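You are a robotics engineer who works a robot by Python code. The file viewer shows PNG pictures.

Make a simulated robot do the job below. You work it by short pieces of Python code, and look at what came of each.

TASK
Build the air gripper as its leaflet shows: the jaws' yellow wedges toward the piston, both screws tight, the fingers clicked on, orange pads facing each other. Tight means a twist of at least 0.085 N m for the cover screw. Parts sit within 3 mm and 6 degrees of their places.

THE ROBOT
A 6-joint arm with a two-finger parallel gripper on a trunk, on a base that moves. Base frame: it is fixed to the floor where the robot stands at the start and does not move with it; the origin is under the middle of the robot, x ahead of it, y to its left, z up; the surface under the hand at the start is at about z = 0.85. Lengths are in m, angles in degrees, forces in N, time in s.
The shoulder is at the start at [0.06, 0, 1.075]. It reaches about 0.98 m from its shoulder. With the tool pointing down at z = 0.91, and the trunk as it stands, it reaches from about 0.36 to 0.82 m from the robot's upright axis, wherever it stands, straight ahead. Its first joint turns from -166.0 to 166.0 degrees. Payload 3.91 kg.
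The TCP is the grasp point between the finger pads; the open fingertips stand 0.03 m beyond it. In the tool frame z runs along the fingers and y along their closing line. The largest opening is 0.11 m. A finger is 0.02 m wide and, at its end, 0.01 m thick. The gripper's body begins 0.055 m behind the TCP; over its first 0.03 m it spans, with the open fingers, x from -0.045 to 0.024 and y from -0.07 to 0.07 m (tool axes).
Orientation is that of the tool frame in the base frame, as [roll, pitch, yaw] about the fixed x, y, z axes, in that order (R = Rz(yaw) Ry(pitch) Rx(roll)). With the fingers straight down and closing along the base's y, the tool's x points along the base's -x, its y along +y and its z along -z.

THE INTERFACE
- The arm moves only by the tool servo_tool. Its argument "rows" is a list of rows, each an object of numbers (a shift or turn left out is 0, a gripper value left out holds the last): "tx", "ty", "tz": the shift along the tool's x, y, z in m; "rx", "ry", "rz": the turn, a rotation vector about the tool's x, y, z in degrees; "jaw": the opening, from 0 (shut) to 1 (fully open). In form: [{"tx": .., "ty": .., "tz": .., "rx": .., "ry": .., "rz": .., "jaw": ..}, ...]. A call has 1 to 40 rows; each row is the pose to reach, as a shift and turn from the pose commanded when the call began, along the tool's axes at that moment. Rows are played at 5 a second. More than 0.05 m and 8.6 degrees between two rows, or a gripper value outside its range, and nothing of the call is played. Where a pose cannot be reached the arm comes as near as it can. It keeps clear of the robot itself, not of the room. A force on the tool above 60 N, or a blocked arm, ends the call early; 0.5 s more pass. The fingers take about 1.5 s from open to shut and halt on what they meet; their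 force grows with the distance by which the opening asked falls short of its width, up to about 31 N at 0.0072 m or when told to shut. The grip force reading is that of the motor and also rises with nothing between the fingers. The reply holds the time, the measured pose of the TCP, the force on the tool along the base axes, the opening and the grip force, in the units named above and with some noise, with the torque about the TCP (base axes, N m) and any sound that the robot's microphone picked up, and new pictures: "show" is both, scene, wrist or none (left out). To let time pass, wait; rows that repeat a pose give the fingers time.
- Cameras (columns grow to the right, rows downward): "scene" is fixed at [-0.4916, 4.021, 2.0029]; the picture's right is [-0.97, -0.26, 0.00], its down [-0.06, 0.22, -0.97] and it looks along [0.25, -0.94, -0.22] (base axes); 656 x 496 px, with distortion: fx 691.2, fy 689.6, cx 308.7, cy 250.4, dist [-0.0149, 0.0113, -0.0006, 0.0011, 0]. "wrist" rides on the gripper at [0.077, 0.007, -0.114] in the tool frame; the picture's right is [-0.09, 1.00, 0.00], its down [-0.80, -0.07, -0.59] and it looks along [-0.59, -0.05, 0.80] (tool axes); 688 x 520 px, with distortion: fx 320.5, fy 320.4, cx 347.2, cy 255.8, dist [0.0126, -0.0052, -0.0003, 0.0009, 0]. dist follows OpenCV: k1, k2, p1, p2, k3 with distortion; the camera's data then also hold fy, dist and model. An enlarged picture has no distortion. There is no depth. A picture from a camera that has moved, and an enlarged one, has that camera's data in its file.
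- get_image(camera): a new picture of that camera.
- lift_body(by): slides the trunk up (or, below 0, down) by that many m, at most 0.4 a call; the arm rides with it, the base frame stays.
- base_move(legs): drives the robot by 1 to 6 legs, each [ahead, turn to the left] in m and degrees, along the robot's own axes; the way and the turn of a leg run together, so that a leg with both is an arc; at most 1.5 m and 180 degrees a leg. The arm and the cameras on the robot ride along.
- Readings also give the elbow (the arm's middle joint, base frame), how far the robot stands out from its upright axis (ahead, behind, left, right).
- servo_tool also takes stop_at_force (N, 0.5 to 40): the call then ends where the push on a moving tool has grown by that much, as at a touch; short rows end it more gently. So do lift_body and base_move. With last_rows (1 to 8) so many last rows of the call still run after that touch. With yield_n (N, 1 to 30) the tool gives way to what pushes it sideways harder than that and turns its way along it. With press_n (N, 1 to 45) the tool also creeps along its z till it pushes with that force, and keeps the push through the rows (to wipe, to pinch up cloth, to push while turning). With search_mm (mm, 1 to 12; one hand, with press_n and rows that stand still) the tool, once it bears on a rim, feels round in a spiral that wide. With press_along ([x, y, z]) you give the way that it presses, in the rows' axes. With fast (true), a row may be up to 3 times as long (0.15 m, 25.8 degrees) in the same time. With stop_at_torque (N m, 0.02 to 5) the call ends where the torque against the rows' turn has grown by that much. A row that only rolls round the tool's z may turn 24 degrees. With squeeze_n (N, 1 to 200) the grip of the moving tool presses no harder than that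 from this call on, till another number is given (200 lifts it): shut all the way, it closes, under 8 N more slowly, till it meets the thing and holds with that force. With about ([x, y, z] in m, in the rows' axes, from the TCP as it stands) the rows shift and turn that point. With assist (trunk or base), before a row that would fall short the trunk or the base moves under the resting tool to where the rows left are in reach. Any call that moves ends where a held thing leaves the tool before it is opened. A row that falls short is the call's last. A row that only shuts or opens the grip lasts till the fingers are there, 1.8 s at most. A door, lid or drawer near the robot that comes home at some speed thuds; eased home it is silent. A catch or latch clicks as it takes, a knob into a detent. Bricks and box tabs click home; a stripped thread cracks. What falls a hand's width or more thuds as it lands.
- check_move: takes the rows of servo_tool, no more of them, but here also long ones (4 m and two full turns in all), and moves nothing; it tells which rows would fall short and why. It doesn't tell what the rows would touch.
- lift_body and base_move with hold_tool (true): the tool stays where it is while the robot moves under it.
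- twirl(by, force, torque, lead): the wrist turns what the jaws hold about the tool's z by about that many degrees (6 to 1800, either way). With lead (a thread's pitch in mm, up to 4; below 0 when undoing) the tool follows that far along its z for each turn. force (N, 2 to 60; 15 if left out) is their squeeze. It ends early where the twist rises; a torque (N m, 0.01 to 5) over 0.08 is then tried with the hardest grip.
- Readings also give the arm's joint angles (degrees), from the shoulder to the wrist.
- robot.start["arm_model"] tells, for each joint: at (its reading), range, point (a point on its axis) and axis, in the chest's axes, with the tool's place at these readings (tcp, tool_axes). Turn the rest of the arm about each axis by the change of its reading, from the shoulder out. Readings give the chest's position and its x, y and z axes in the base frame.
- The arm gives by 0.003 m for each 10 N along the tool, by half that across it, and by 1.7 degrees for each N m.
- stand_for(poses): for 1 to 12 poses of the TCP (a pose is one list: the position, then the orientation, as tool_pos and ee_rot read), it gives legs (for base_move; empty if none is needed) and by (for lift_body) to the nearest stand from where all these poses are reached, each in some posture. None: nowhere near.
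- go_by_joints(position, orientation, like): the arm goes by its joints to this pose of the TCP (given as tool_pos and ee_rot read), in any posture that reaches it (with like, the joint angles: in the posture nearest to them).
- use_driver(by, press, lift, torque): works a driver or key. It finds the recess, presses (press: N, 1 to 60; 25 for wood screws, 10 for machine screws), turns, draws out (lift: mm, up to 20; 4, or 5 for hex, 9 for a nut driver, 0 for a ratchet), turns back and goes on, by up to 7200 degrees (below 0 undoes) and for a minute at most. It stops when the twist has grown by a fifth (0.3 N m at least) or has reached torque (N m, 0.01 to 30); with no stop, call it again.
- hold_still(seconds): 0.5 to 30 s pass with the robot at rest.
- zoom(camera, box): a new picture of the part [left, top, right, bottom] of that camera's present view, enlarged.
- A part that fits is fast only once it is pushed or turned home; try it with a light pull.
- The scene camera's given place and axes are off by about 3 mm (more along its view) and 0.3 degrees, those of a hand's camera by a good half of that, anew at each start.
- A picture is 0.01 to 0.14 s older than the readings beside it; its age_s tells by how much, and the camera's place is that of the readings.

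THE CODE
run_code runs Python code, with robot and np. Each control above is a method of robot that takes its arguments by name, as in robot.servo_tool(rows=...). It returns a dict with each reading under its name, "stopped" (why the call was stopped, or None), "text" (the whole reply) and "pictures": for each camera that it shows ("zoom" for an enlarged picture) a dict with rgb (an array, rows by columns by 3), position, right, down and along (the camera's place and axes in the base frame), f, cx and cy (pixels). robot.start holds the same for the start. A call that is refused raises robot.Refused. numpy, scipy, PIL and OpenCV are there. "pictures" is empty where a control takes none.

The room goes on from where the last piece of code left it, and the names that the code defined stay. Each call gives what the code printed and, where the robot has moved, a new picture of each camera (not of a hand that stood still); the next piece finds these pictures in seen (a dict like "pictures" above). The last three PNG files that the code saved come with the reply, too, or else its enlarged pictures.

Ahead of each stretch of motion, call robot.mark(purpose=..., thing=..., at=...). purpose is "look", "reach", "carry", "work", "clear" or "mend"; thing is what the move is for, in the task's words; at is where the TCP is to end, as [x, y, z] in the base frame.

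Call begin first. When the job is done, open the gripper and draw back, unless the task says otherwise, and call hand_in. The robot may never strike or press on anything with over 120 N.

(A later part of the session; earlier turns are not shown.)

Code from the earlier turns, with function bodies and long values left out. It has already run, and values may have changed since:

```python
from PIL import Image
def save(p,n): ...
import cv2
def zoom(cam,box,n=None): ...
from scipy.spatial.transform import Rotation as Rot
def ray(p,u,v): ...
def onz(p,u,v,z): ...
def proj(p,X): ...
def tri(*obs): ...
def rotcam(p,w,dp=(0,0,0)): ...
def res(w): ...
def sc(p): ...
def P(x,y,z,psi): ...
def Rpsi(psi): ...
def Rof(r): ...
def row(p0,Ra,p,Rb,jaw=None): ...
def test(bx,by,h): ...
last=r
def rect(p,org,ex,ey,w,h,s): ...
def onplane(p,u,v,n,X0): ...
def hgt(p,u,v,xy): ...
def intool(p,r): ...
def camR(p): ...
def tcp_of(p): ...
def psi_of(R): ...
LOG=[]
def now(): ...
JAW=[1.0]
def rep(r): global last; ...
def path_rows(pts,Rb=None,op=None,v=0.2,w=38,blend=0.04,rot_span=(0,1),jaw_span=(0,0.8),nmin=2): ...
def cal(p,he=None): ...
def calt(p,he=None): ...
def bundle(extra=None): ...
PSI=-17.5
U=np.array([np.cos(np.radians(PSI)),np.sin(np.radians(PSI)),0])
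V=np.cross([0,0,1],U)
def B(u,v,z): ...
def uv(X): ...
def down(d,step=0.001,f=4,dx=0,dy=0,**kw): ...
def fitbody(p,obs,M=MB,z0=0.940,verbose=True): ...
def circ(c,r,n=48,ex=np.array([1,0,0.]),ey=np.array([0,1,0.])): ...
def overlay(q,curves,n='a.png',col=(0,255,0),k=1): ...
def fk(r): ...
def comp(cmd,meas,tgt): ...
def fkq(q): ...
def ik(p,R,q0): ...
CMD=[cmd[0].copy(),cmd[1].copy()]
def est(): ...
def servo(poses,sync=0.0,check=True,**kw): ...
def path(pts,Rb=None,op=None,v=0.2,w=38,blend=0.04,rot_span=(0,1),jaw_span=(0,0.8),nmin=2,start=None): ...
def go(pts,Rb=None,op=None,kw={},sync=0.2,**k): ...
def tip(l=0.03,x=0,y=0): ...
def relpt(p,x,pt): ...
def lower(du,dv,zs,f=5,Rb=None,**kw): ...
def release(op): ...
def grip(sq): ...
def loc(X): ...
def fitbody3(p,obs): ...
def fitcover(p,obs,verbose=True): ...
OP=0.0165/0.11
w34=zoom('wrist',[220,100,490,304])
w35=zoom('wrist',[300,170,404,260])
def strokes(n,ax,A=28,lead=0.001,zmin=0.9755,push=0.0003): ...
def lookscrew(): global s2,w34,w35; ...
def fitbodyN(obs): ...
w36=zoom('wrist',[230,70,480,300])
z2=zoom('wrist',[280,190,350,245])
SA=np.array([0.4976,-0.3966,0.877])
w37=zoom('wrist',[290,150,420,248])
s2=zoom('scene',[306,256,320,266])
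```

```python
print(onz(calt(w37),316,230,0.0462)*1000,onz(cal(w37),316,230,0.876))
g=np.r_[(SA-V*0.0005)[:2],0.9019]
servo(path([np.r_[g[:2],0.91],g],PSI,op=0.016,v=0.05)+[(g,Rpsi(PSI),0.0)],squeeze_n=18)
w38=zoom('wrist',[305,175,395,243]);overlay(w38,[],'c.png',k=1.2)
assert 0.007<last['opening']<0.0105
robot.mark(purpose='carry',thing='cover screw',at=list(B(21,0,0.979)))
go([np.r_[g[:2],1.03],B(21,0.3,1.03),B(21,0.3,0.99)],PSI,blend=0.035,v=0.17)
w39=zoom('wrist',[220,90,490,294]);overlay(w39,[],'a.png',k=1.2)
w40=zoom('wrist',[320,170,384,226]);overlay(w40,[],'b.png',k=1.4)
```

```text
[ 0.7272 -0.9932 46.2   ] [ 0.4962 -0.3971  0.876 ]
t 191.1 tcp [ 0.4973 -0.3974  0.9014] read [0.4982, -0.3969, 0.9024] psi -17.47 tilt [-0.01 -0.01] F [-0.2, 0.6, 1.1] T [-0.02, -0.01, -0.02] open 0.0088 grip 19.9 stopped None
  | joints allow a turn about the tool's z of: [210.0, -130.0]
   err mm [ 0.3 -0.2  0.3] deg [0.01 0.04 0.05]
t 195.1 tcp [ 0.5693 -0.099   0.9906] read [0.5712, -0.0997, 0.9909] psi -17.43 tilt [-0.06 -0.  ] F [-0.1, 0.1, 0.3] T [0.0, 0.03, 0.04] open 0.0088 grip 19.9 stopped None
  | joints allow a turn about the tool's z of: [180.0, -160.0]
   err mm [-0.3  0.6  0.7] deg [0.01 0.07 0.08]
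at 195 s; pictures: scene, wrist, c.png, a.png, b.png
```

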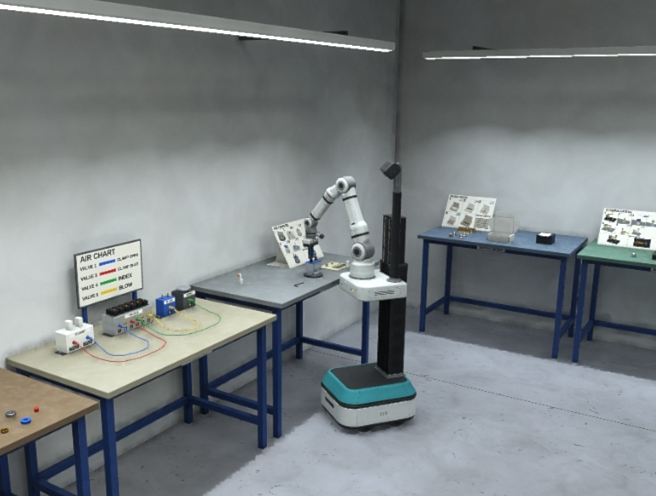

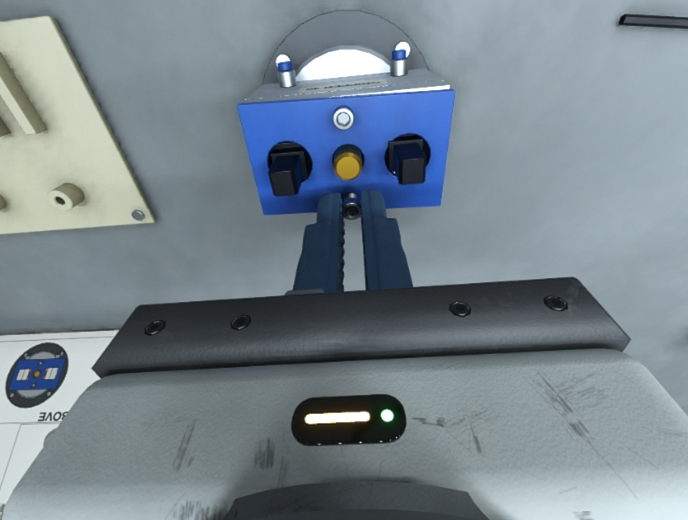

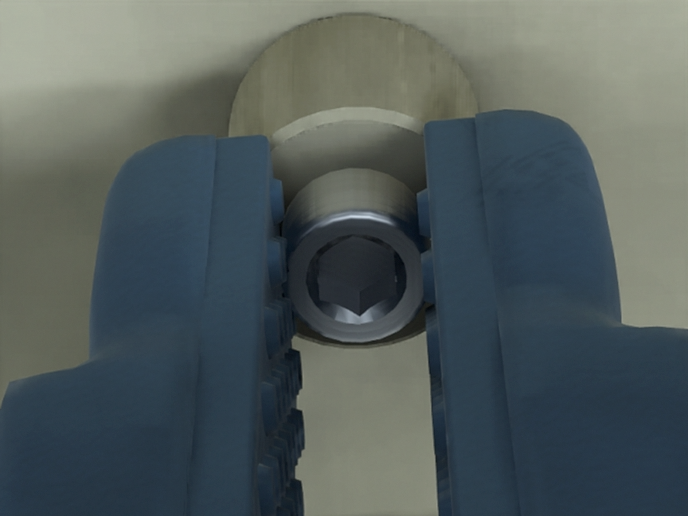

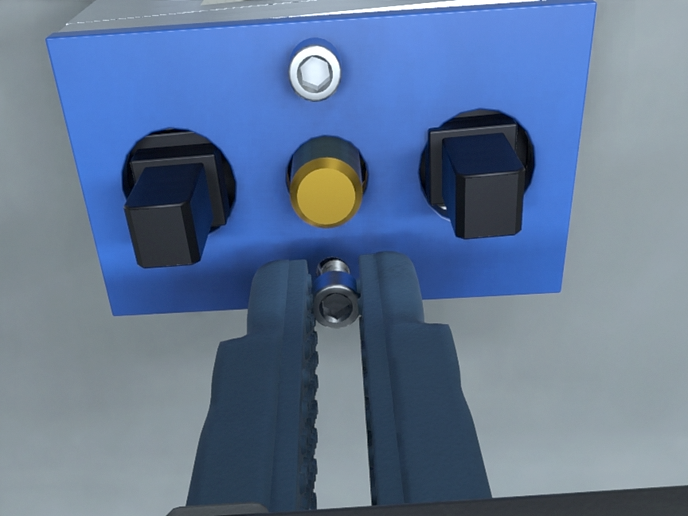

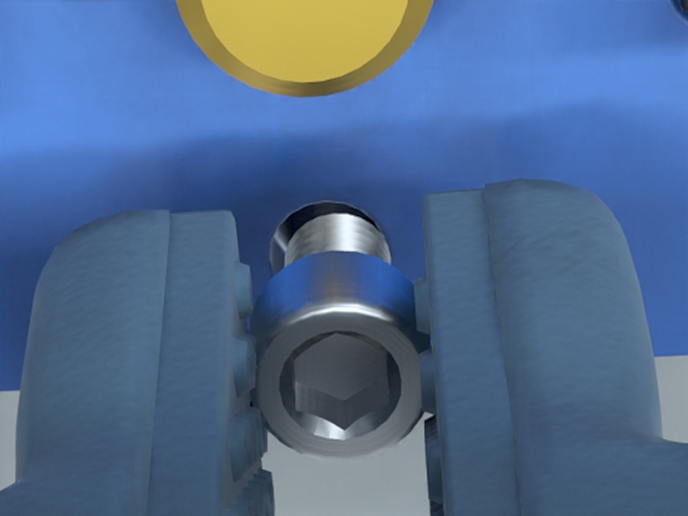

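```python
c0,Rf=fitcover(w39,[(46,38),(596.5,2),(561,292),(112,316)])
hb=c0-Rf@[0.021,0,0];hf=c0+Rf@[0.021,0,0]
H=onz(calt(w40),339.5,386,0.0252);print('head',H*1000,'tip front',onz(calt(w40),336,213,0.0407)*1000,'hole front',onz(calt(w40),328,201,hb[2])*1000)
w41=zoom('wrist',[225,60,470,150],'a.png')
s2=zoom('scene',[306,256,320,266]);Image.fromarray(s2['rgb'][170:340,190:470]).resize((1120,680),Image.BICUBIC).save('b.png')
print(uv(CMD[0]),uv(tip()))
```

```text
cover in tool [18.95 -0.25 47.17  0.04 -0.28  1.52] 1.0 holes [39.94  0.34 47.29] [-2.05 -0.83 47.05]
head [ 1.0105 -0.2009 25.2   ] tip front [ 3.6335 -0.0083 40.7   ] hole front [ 1.4363 -0.5874 47.0454]
[20.9042  0.3989  0.9901] [20.4854  0.787   0.9607]
at 195 s; pictures: a.png, b.png
```

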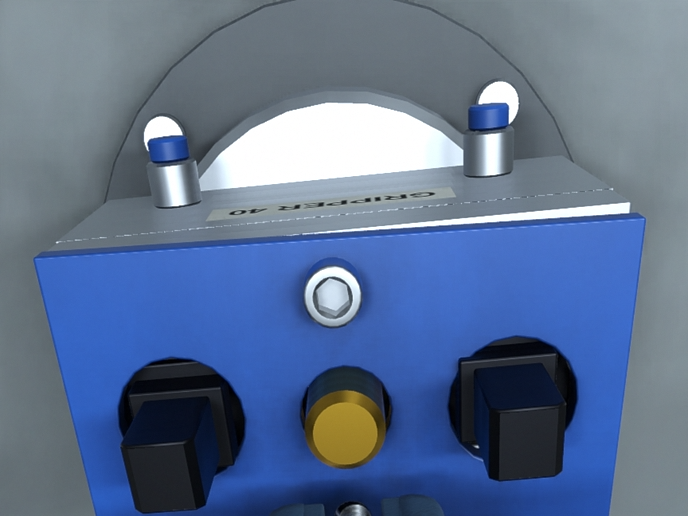

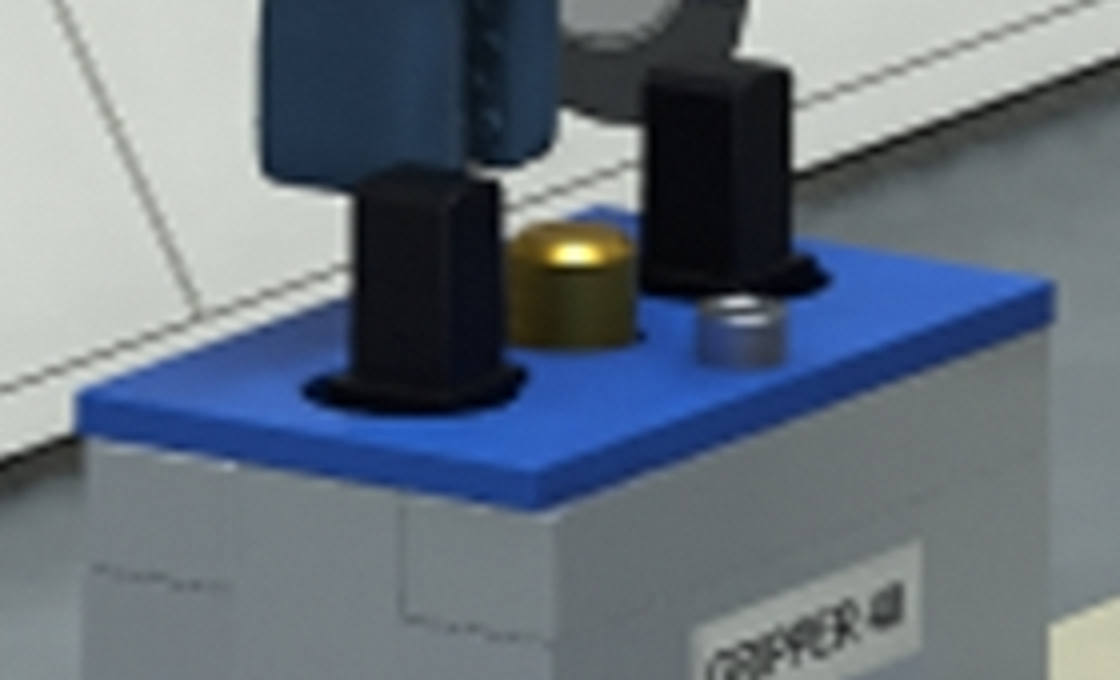

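```python
b=CMD[0]+(U*1.8-V*0.3)*1e-3;print(uv(b))
zs=[0.9890,0.9878,0.9866,0.9855,0.9845,0.9835,0.9825,0.9815,0.9805,0.9795,0.9785,0.9775,0.9765]
ps=[PSI+min(20,5*(i+1)) for i in range(len(zs))]
servo([(np.r_[b[:2],z],Rpsi(a)) for z,a in zip(zs,ps)],stop_at_force=3.5)
print(uv(tip(0.041,0.0008,-0.0001)))
def lookscrew2():
    global w34,w35,s2
    print(uv(tip()))
    w34=zoom('wrist',[180,50,520,306]);overlay(w34,[],'a.png',k=1.2)
    w35=zoom('wrist',[300,160,404,250]);overlay(w35,[],'c.png',k=1.4)
    s2=zoom('scene',[306,256,320,266]);Image.fromarray(s2['rgb'][170:340,190:470]).resize((1120,680),Image.BICUBIC).save('b.png')
lookscrew2()
```

```text
[22.7042  0.0989  0.9901]
t 197.9 tcp [ 0.5715 -0.0998  0.9789] read [0.5732, -0.0997, 0.9792] psi 2.53 tilt [-0.09 -0.03] F [0.9, 0.2, 0.4] T [-0.01, 0.0, -0.03] open 0.0091 grip 20.5 stopped stopped in row 12: the force on the tool changed by as much as was asked; the commanded pose now lies on the row's line, as far along as the tool got
  | joints allow a turn about the tool's z of: [200.0, -140.0]
  | stopped in row 12: the force on the tool changed by as much as was asked; the commanded pose now lies on the row's line, as far along as the tool got
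[22.0916  0.5653  0.9384]
[22.8235  0.9277  0.9494]
at 198 s; pictures: scene, wrist, a.png, c.png, b.png
```

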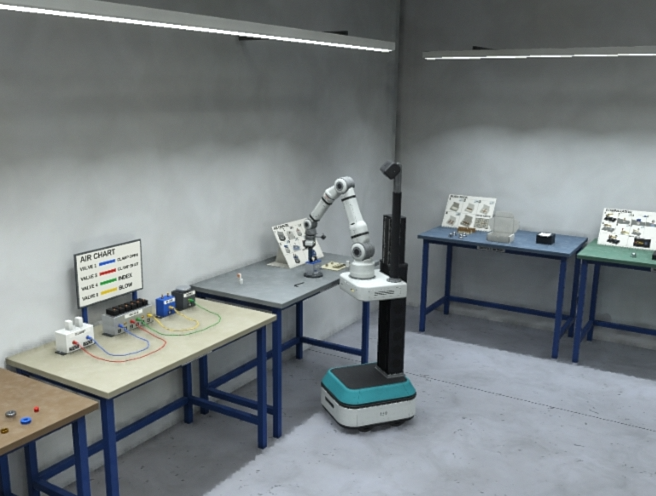

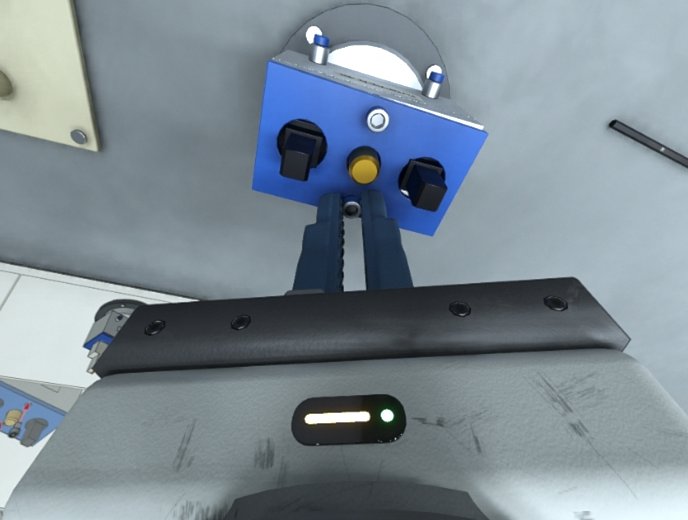

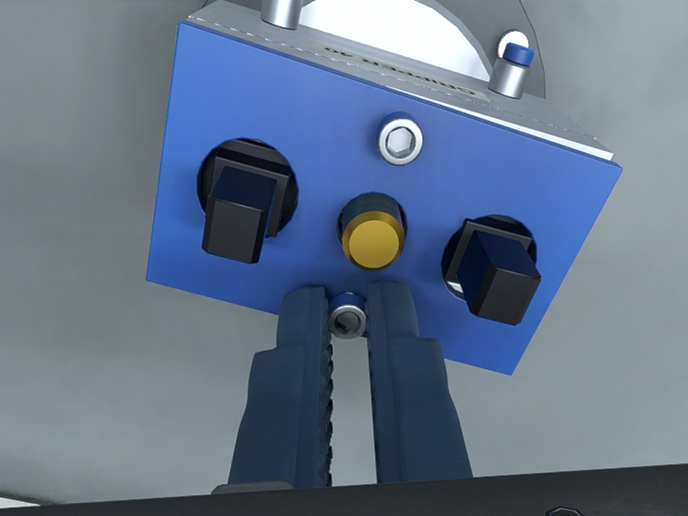

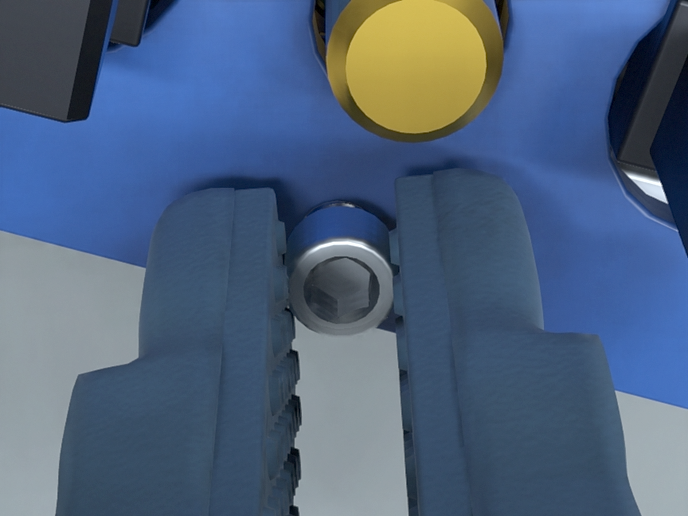

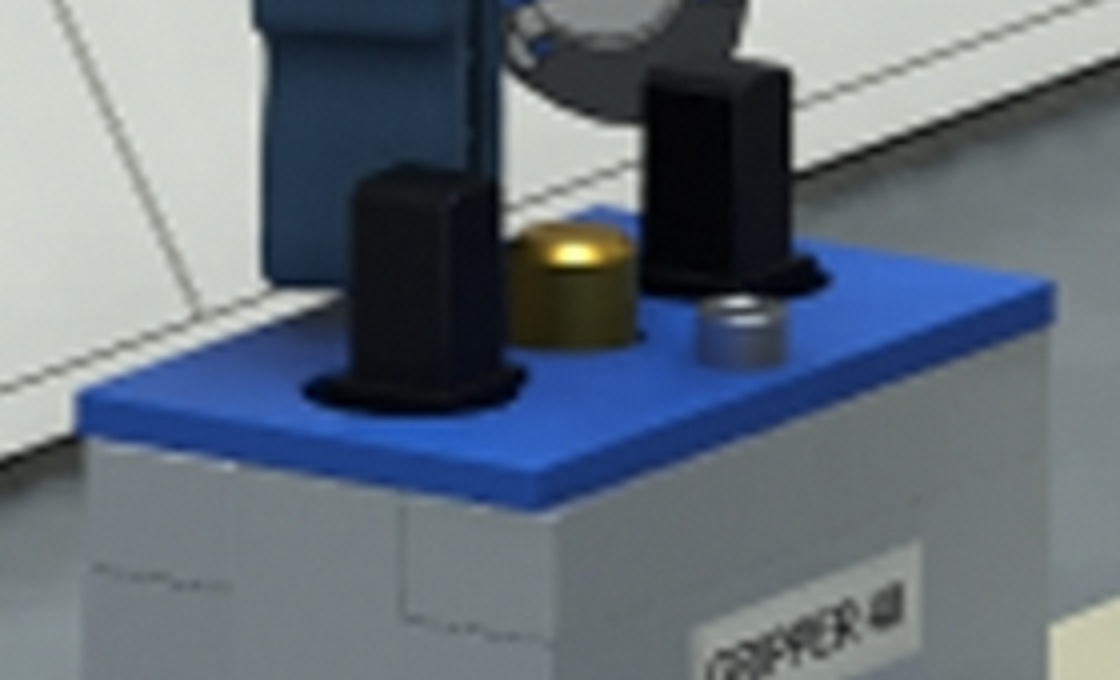

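```python
fitcover(w34,[(178,22),(623,168),(512,376),(145,280)])
robot.mark(purpose='work',thing='cover screw',at=list(B(21,0,0.9762)))
g=CMD[0].copy()
servo([(g,Rpsi(PSI+a)) for a in (16,8,-4,-16,-24,-28)],press_n=4,check=False)
g=CMD[0].copy()
servo([(g,Rpsi(PSI+a),OP) for a in(-28,-4.1,19.8,28)],check=False)
CMD[0][2]=est()[0][2]
lookscrew2()
```

```text
cover in tool [20.83  7.24 36.1  -0.01 -0.14  1.37] 0.6 holes [40.38 14.9  36.18] [ 1.28 -0.42 36.03]
t 199.4 tcp [ 0.5715 -0.1011  0.979 ] read [0.572, -0.1017, 0.9799] psi -45.53 tilt [ 0.19 -0.16] F [-2.6, 0.3, 5.6] T [0.01, 0.03, 0.03] open 0.0088 grip 19.9 stopped None
  | joints allow a turn about the tool's z of: [150.0, -190.0]
t 201.8 tcp [ 0.5707 -0.1009  0.9777] read [0.5718, -0.101, 0.978] psi 10.48 tilt [0.2  0.19] F [-0.1, -0.3, -0.7] T [0.03, -0.02, 0.02] open 0.0163 grip 0.0 stopped None
  | joints allow a turn about the tool's z of: [200.0, -130.0]
   err mm [-0.5 -0.1 -1.5] deg [ 0.21 -0.19  0.02]
[22.3079 -0.0074  0.9485]
at 202 s; pictures: scene, wrist, a.png, c.png, b.png
```

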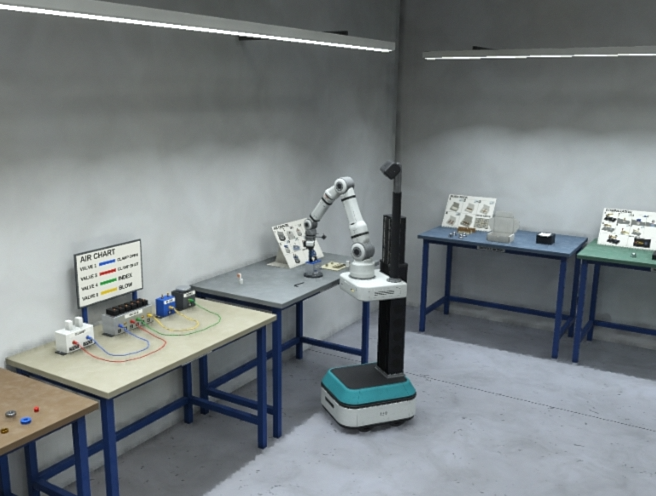

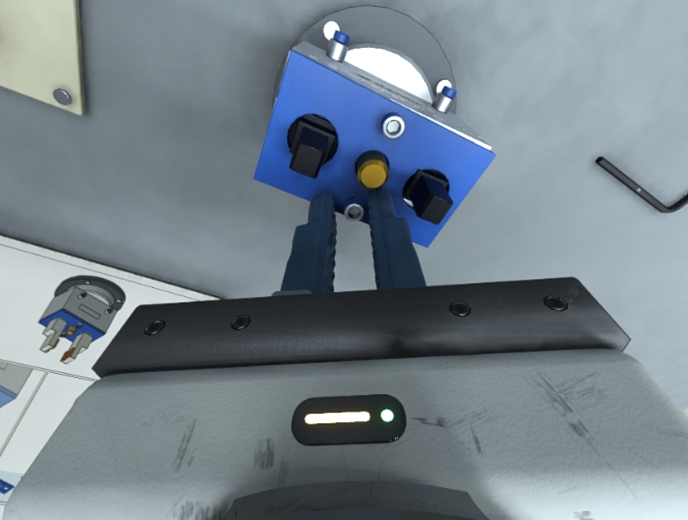

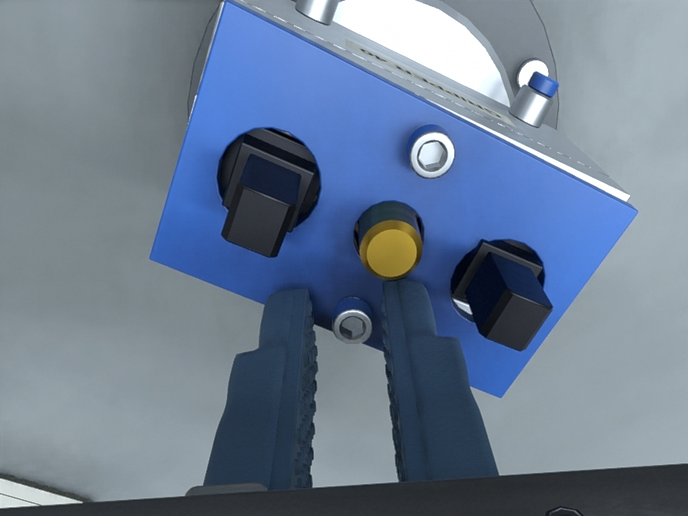

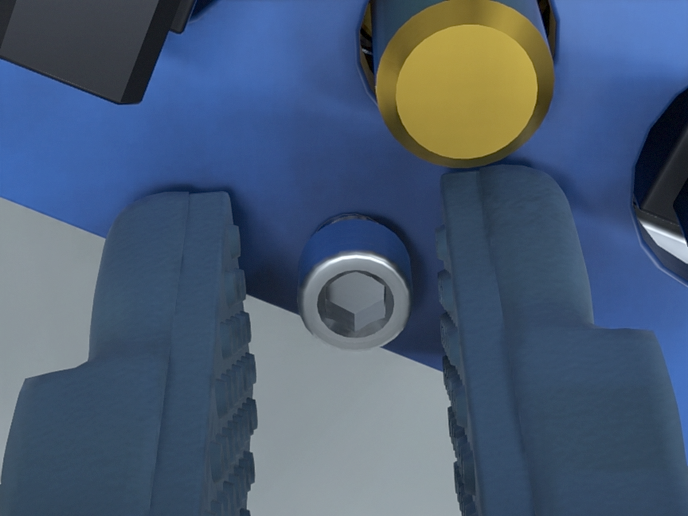

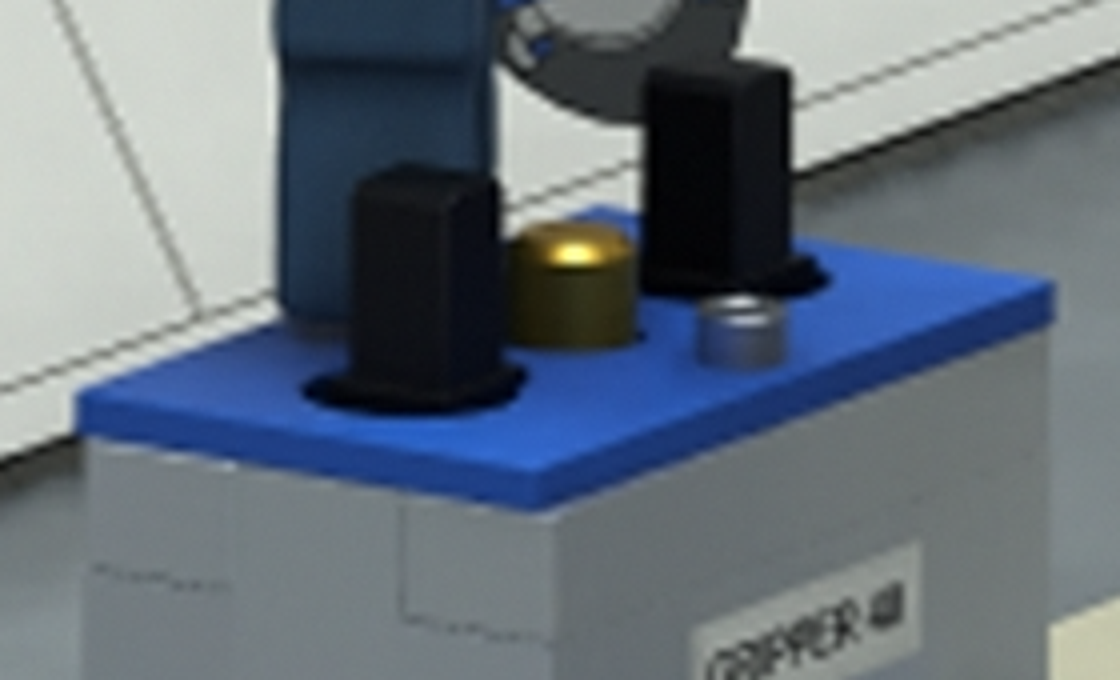

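```python
c0,Rf=fitcover(w34,[(225,1),(639,211),(501,398),(149,259)]);hb=c0-Rf@[0.021,0,0];hf=c0+Rf@[0.021,0,0]
ht=hgt(calt(w35),355,303,hb[:2]);print('head',ht*1000,'above cover',(hb[2]-ht[2])*1000)
dw=CMD[1]@np.r_[ht[:2],0];print(dw@U*1000,dw@V*1000,uv(CMD[0]))
AX2=CMD[0]+0.7*dw-U*0.0002;print(uv(AX2))
def strokes(n,ax,A=28,lead=0.001,zmin=0.9766,push=0.0):
    z=CMD[0][2];out=[];dz=lead*2*A/360;P_=lambda z_:np.r_[ax[:2],z_]
    for i in range(n):
        z2=max(z-dz,zmin);zp=max(z2-push,zmin)
        out+=[(P_(z),Rpsi(PSI+A),0.0),(P_(z),Rpsi(PSI+A-23.9),0.0),(P_(z),Rpsi(PSI+A-47.8),0.0),(P_(zp),Rpsi(PSI-A),0.0),(P_(zp),Rpsi(PSI-A),OP),(P_(zp),Rpsi(PSI-A+23.9),OP),(P_(zp),Rpsi(PSI-A+47.8),OP),(P_(z2),Rpsi(PSI+A),OP)]
        z=z2
    return out
r=servo([(AX2,CMD[1],OP)]+strokes(4,AX2,push=0.0005),check=False,squeeze_n=15)
if not r['stopped']: r=servo(strokes(5,AX2),check=False)
lookscrew2()
```

```text
cover in tool [19.15 11.07 34.1   0.04  0.01  1.31] 0.92 holes [37.46 21.35 34.06] [ 0.83  0.8  34.14]
head [ 0.8281  0.9337 24.3578] above cover 9.786400585139091
-1.1694690432307935 0.4356137261291208 [22.7042  0.0989  0.9785]
[21.6856  0.4038  0.9785]
t 213.3 tcp [ 0.5712 -0.101   0.9762] read [0.5724, -0.1007, 0.9772] psi 10.59 tilt [ 0.14 -0.17] F [-0.5, 0.2, 0.4] T [0.0, -0.01, 0.01] open 0.0167 grip 0.0 stopped None
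  | joints allow a turn about the tool's z of: [200.0, -130.0]
   err mm [ 0.6 -0.6 -0.4] deg [-0.19 -0.21  0.1 ]
t 227.2 tcp [ 0.5715 -0.1011  0.9763] read [0.5701, -0.1004, 0.9751] psi 10.54 tilt [ 0.26 -0.18] F [0.4, 0.5, -0.4] T [0.0, 0.04, 0.03] open 0.0167 grip 0.0 stopped None
  | joints allow a turn about the tool's z of: [200.0, -130.0]
   err mm [-0.2 -0.4 -0.9] deg [-0.19 -0.32  0.09]
[21.838  -0.027   0.9463]
at 227 s; pictures: scene, wrist, a.png, c.png, b.png
```

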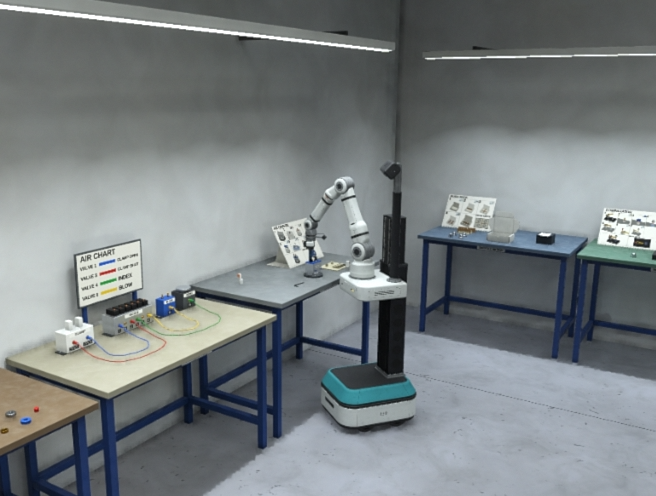

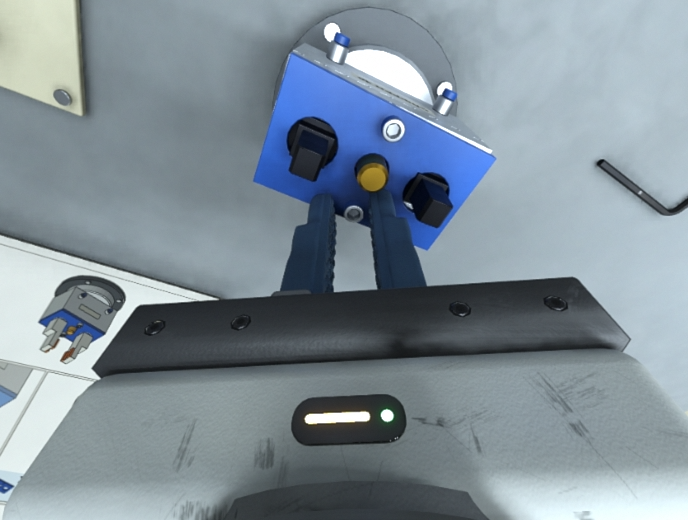

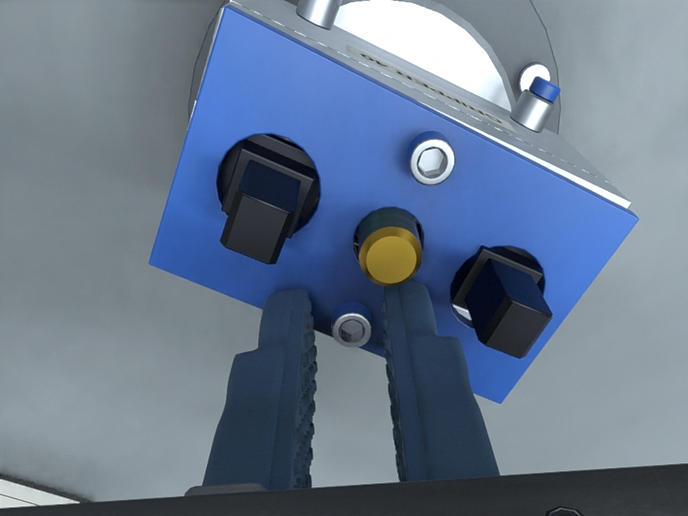

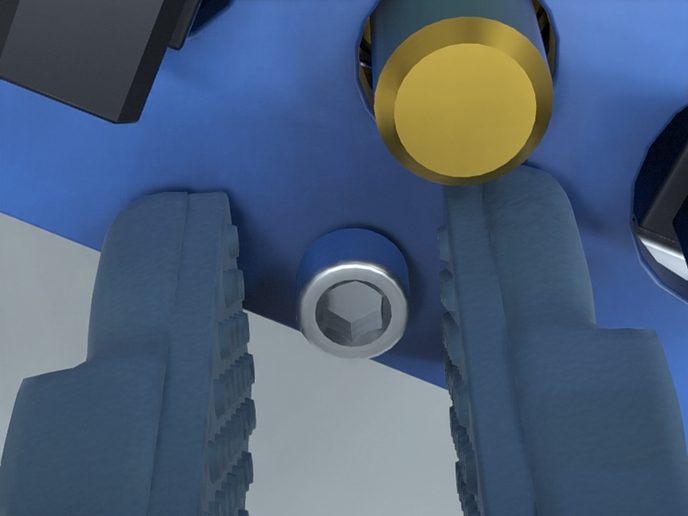

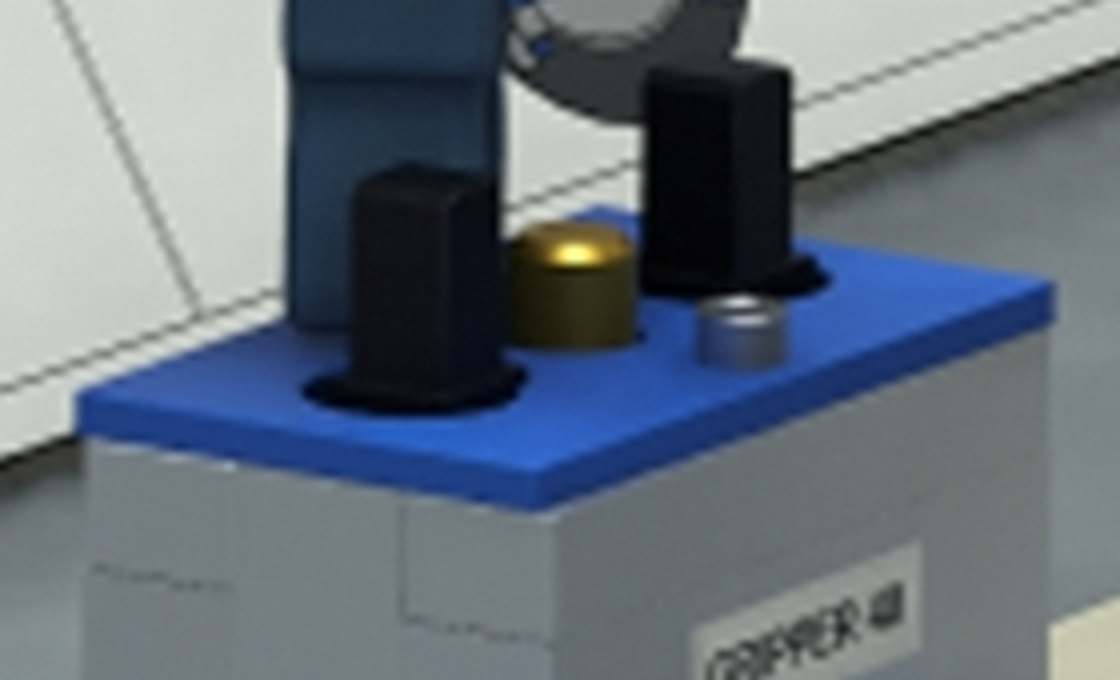

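```python
c0,Rf=fitcover(w34,[(224,5),(640,219),(501,404),(148,264)]);hb=c0-Rf@[0.021,0,0]
ht=hgt(calt(w35),353.5,313,hb[:2]);print('head',ht*1000,'above cover',(hb[2]-ht[2])*1000)
AX2=AX2+V*0.0003
for i in range(2):
    r=servo(strokes(5,AX2,zmin=0.977),check=False)
    if r['stopped'] or r['wrist_force'][2]>2: break
lookscrew2()
```

```text
cover in tool [18.38 10.85 32.45  0.08  0.06  1.47] 0.88 holes [36.65 21.19 32.34] [ 0.1   0.51 32.57]
head [ 0.0901  0.7438 23.9758] above cover 8.590575491107478
t 241.2 tcp [ 0.5701 -0.0983  0.9766] read [0.5719, -0.0992, 0.9752] psi 10.43 tilt [ 0.15 -0.21] F [-0.9, -0.6, -0.1] T [0.02, 0.01, -0.01] open 0.0161 grip 0.0 stopped None
  | joints allow a turn about the tool's z of: [200.0, -130.0]
   err mm [ 0.1  1.  -0.5] deg [-0.19 -0.18 -0.02]
t 254.5 tcp [ 0.5712 -0.1003  0.9761] read [0.5717, -0.0997, 0.9748] psi 10.71 tilt [-0.19 -0.11] F [0.0, 0.3, -1.3] T [-0.03, -0.03, 0.01] open 0.017 grip 0.1 stopped None
  | joints allow a turn about the tool's z of: [200.0, -130.0]
   err mm [ 0.2 -0.  -0.8] deg [-0.11  0.12  0.27]
[21.8551  0.6492  0.9462]
at 254 s; pictures: scene, wrist, a.png, c.png, b.png
```

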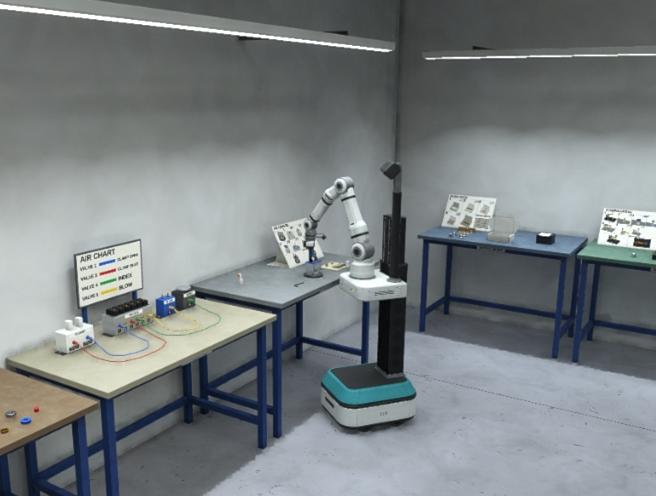

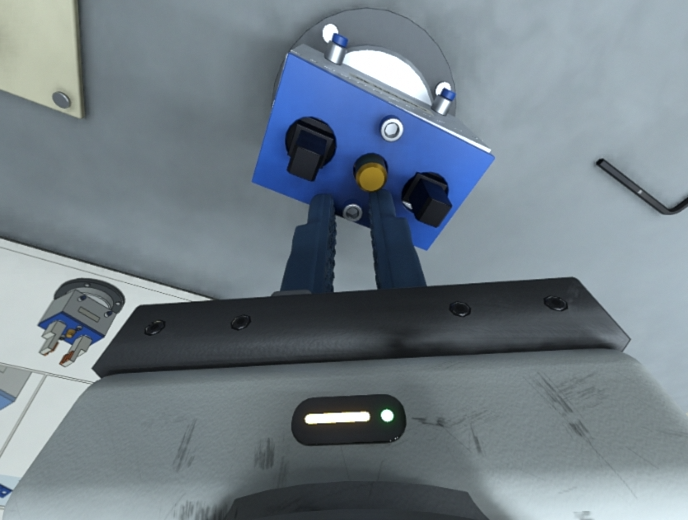

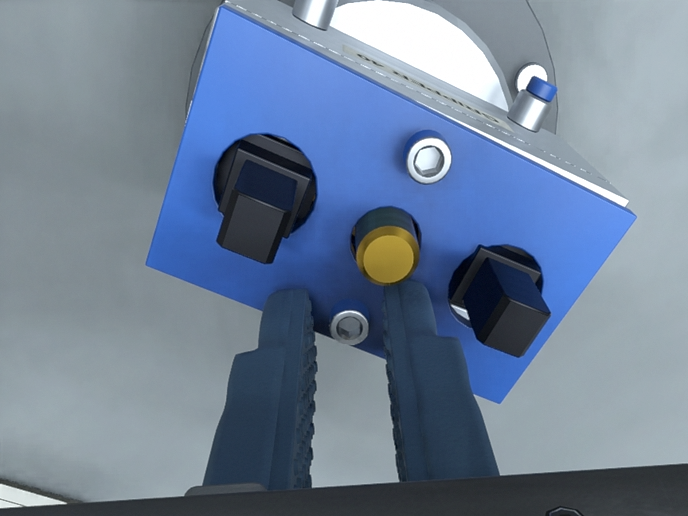

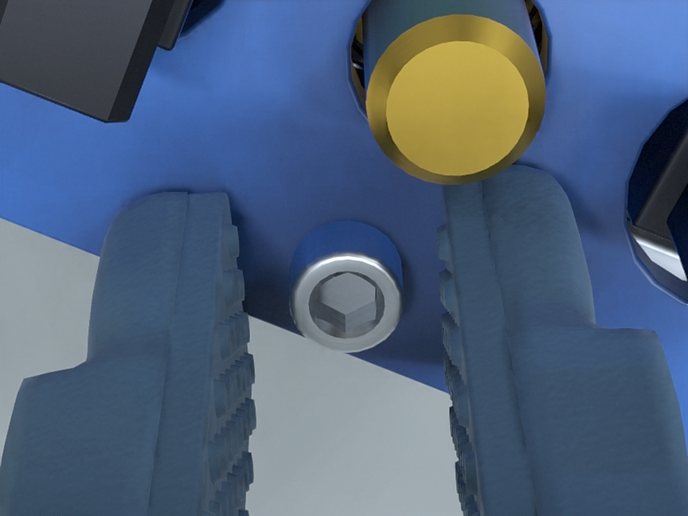

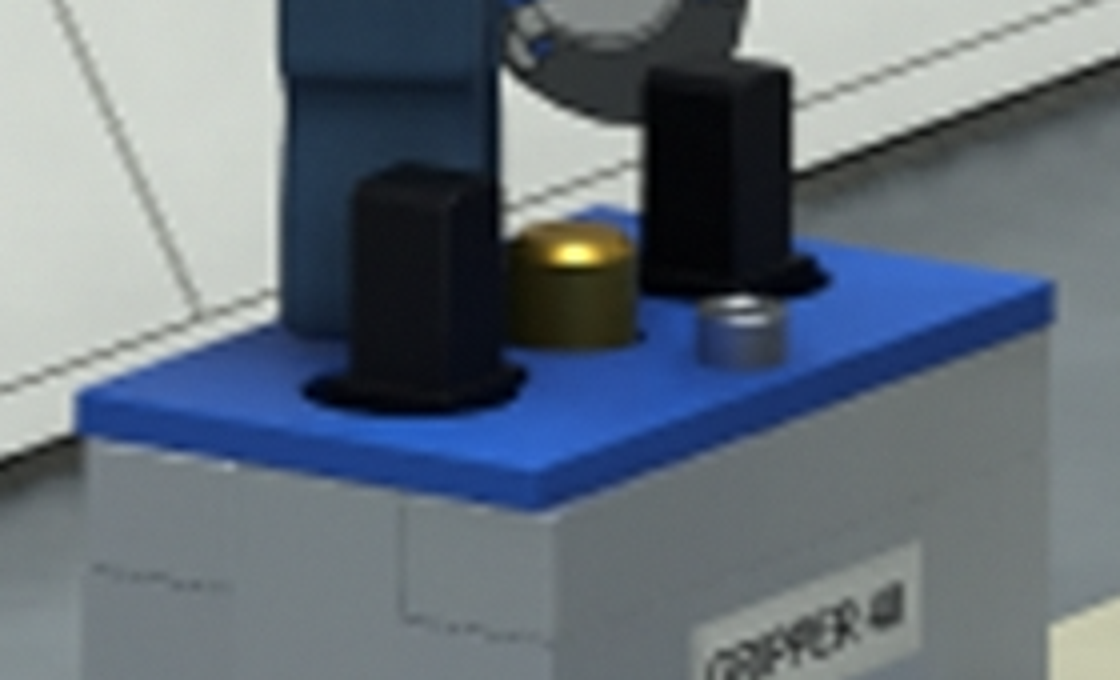

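```python
import io,contextlib
def quiet(f,*a,**k):
    with contextlib.redirect_stdout(io.StringIO()): return f(*a,**k)
def hexpic():
    p=robot.zoom(camera='wrist',box=[330,192,374,228])['pictures']['zoom']
    im=np.clip(255*(p['rgb']/255.)**(1/1.4),0,255).astype(np.uint8);h,w=im.shape[:2]
    return cv2.resize(im[h//2-170:h//2+190,w//2-180:w//2+180],(170,170))
def turn(a_list,tq,sq,close=True):
    g=CMD[0].copy()
    ps=([(g,CMD[1],0.0)] if close else [])+[(g,Rpsi(PSI+a),0.0) for a in a_list]
    rows=[row(CMD[0],CMD[1],*q) for q in ps]
    r=robot.servo_tool(rows=rows,stop_at_torque=tq,squeeze_n=sq);quiet(rep,r);JAW[0]=0
    CMD[1]=Rpsi(psi_of(est()[1])) if r['stopped'] else ps[-1][1]
    extra=[l for l in r['text'].split('\n') if 'sound' in l or 'heard' in l or 'crack' in l]
    print('theta %.1f'%(psi_of(est()[1])-PSI),'z %.4f'%est()[0][2],'F',r['wrist_force'],'T',r['wrist_torque'],'grip',r['finger_force'],r['stopped'],extra)
    return r
def back(A=28):
    g=CMD[0].copy();a0=psi_of(CMD[1])-PSI;n=int(np.ceil((A-a0)/23.5))
    return quiet(servo,[(g,CMD[1],OP)]+[(g,Rpsi(PSI+a),OP) for a in np.linspace(a0,A,n+1)[1:]],check=False)
def runin(n):
    ims=[]
    for i in range(n):
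        a=hexpic();r=turn([8,-12,-28],0.08,20);ims.append(np.vstack([a,hexpic()]))
        if r['stopped'] or abs(r['wrist_torque'][2])>0.075: break
        back()
    Image.fromarray(np.hstack(ims)).save('h.png')
runin(8)
lookscrew2();Image.open('h.png').save('b.png')
```

```text
theta -28.4 z 0.9757 F [-1.7, -4.0, 0.3] T [-0.06, 0.05, 0.02] grip 19.2 None []
theta -28.1 z 0.9760 F [-0.8, 0.2, 0.7] T [0.0, 0.02, -0.03] grip 20.1 None []
theta -28.4 z 0.9769 F [1.2, -3.5, 0.2] T [-0.08, 0.05, 0.0] grip 20.5 None []
theta -28.3 z 0.9757 F [-4.6, -6.2, -0.2] T [-0.16, 0.08, 0.04] grip 21.4 None []
theta -28.3 z 0.9754 F [0.3, -2.4, 1.9] T [-0.08, 0.02, 0.07] grip 20.1 None []
theta -28.3 z 0.9767 F [-2.3, -1.2, 1.0] T [-0.04, 0.06, 0.04] grip 20.8 None []
theta -28.2 z 0.9768 F [-1.5, -3.7, -0.3] T [-0.13, 0.06, 0.05] grip 19.0 None []
theta -11.7 z 0.9762 F [0.4, -0.1, 0.7] T [0.0, 0.0, -0.03] grip 18.3 stopped in row 4: the torque grew by the amount asked; the commanded pose is now the measured one []
[22.728   0.1357  0.9462]
at 280 s; pictures: scene, wrist, a.png, c.png, b.png
```

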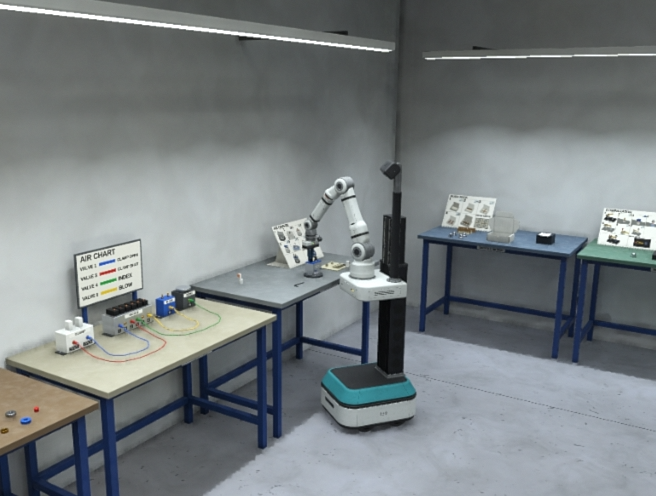

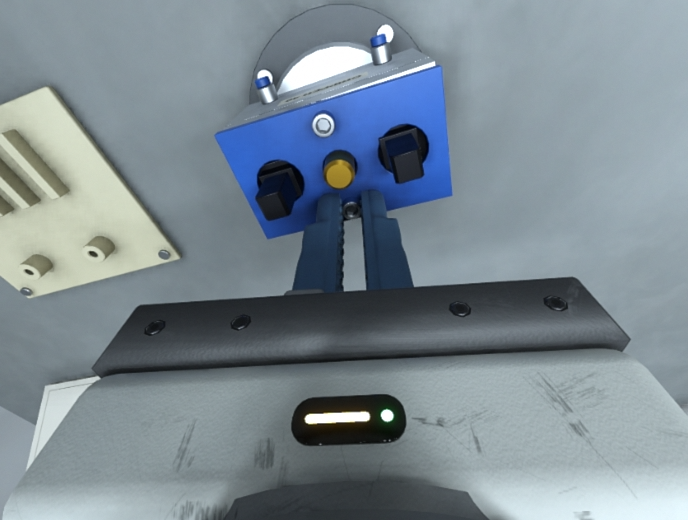

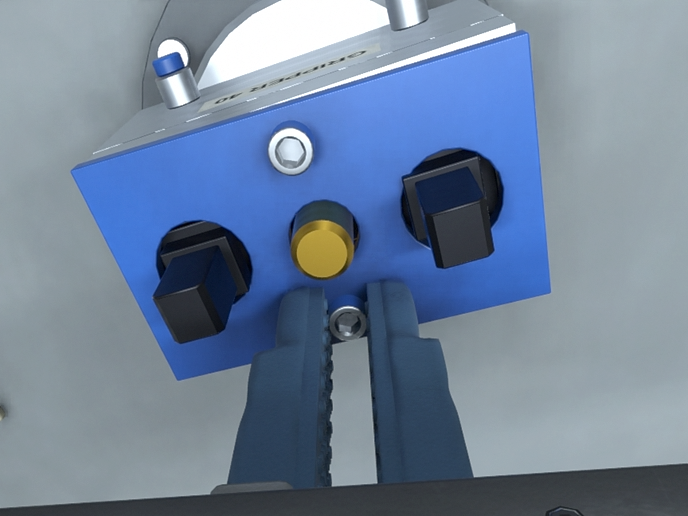

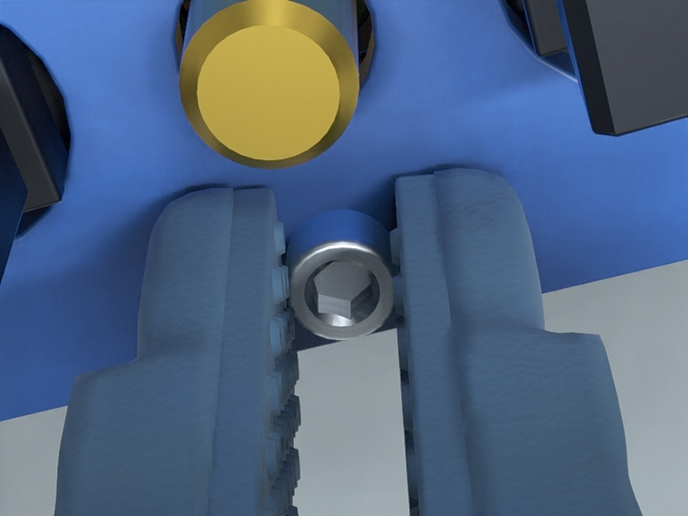

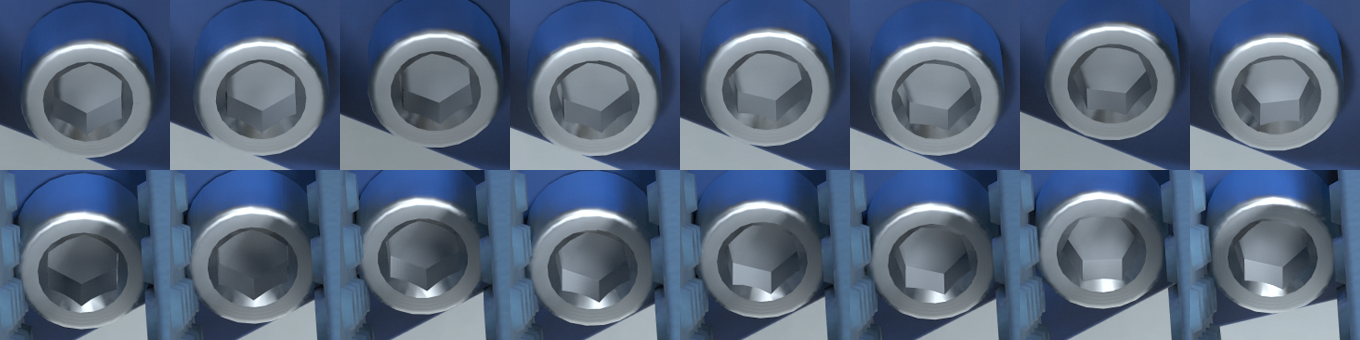

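```python
CMD[0]=est()[0].copy();CMD[1]=est()[1].copy()
def tighten(deg,tq,step=2.0,sq=200,close=True):
    n=int(round(deg/step))
    rows=([{'jaw':0.0}] if close else [])+[{'rz':step*k,'jaw':0.0} for k in range(1,n+1)]
    a=hexpic();r=robot.servo_tool(rows=rows,stop_at_torque=tq,squeeze_n=sq);rep(r);JAW[0]=0
    if r['stopped']: CMD[0],CMD[1]=est()
    else: CMD[1]=CMD[1]@Rot.from_euler('z',step*n,degrees=True).as_matrix()
    print('theta',psi_of(est()[1])-PSI)
    Image.fromarray(np.hstack([a,hexpic()])).resize((680,340),Image.BICUBIC).save('h.png');return r
r=tighten(16,0.14)
```

```text
t 283.9 tcp [ 0.5711 -0.1009  0.9762] read [0.5715, -0.1006, 0.9761] psi -44.76 tilt [-0.01 -0.66] F [-2.9, -4.5, 0.6] T [-0.04, 0.03, 0.1] open 0.0089 grip 31.0 stopped None
  | joints allow a turn about the tool's z of: [150.0, -190.0]
theta -27.241665041182436
at 284 s; pictures: scene, wrist, h.png
```

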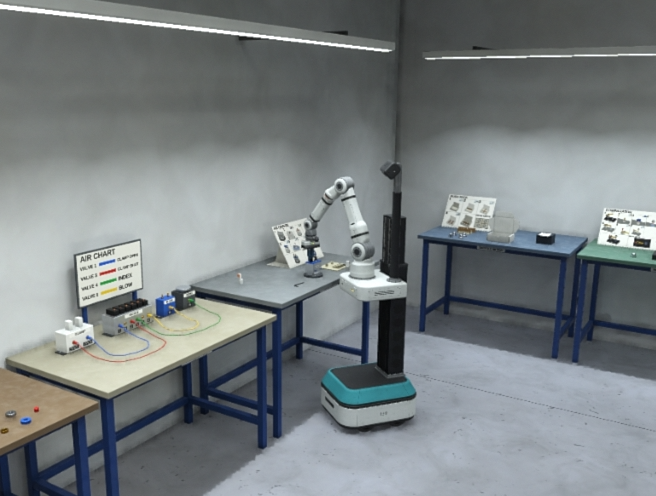

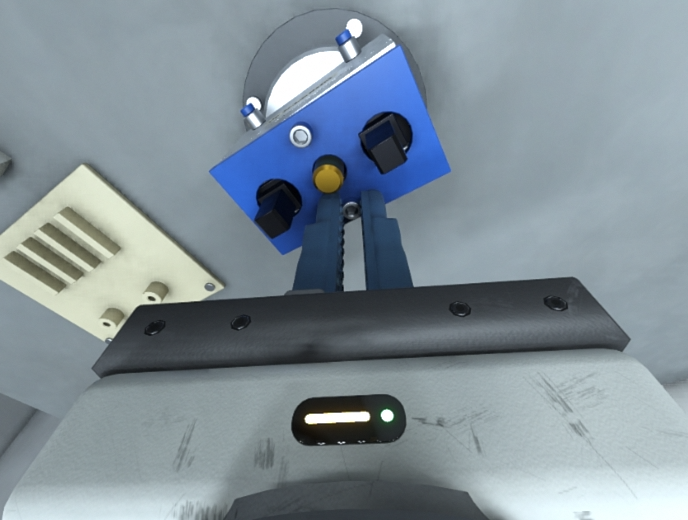

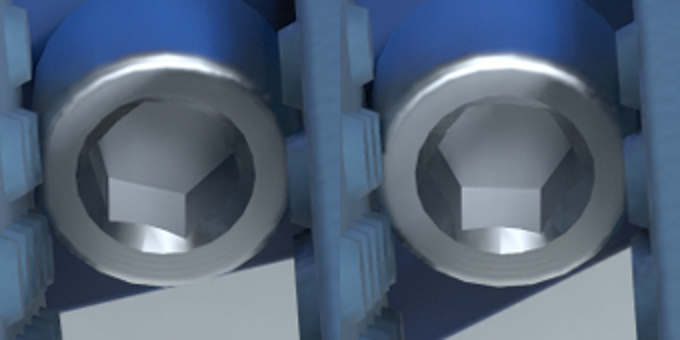

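```python
def torq(n=6):
    T=np.array([robot.hold_still(seconds=0.5)['wrist_torque'] for i in range(n)]);print(T[:,2],T.mean(0));return T
T=torq(6)
print('free-air Tz',np.mean([r['wrist_torque'][2] for r,p,R in LOG if r['finger_force']<0.5]),np.std([r['wrist_torque'][2] for r,p,R in LOG if r['finger_force']<0.5]))
```

```text
[0.03 0.05 0.02 0.06 0.07 0.05] [-0.0933  0.0483  0.0467]
free-air Tz -0.0024999999999999996 0.02633913438213185
at 287 s; pictures: scene, wrist
```

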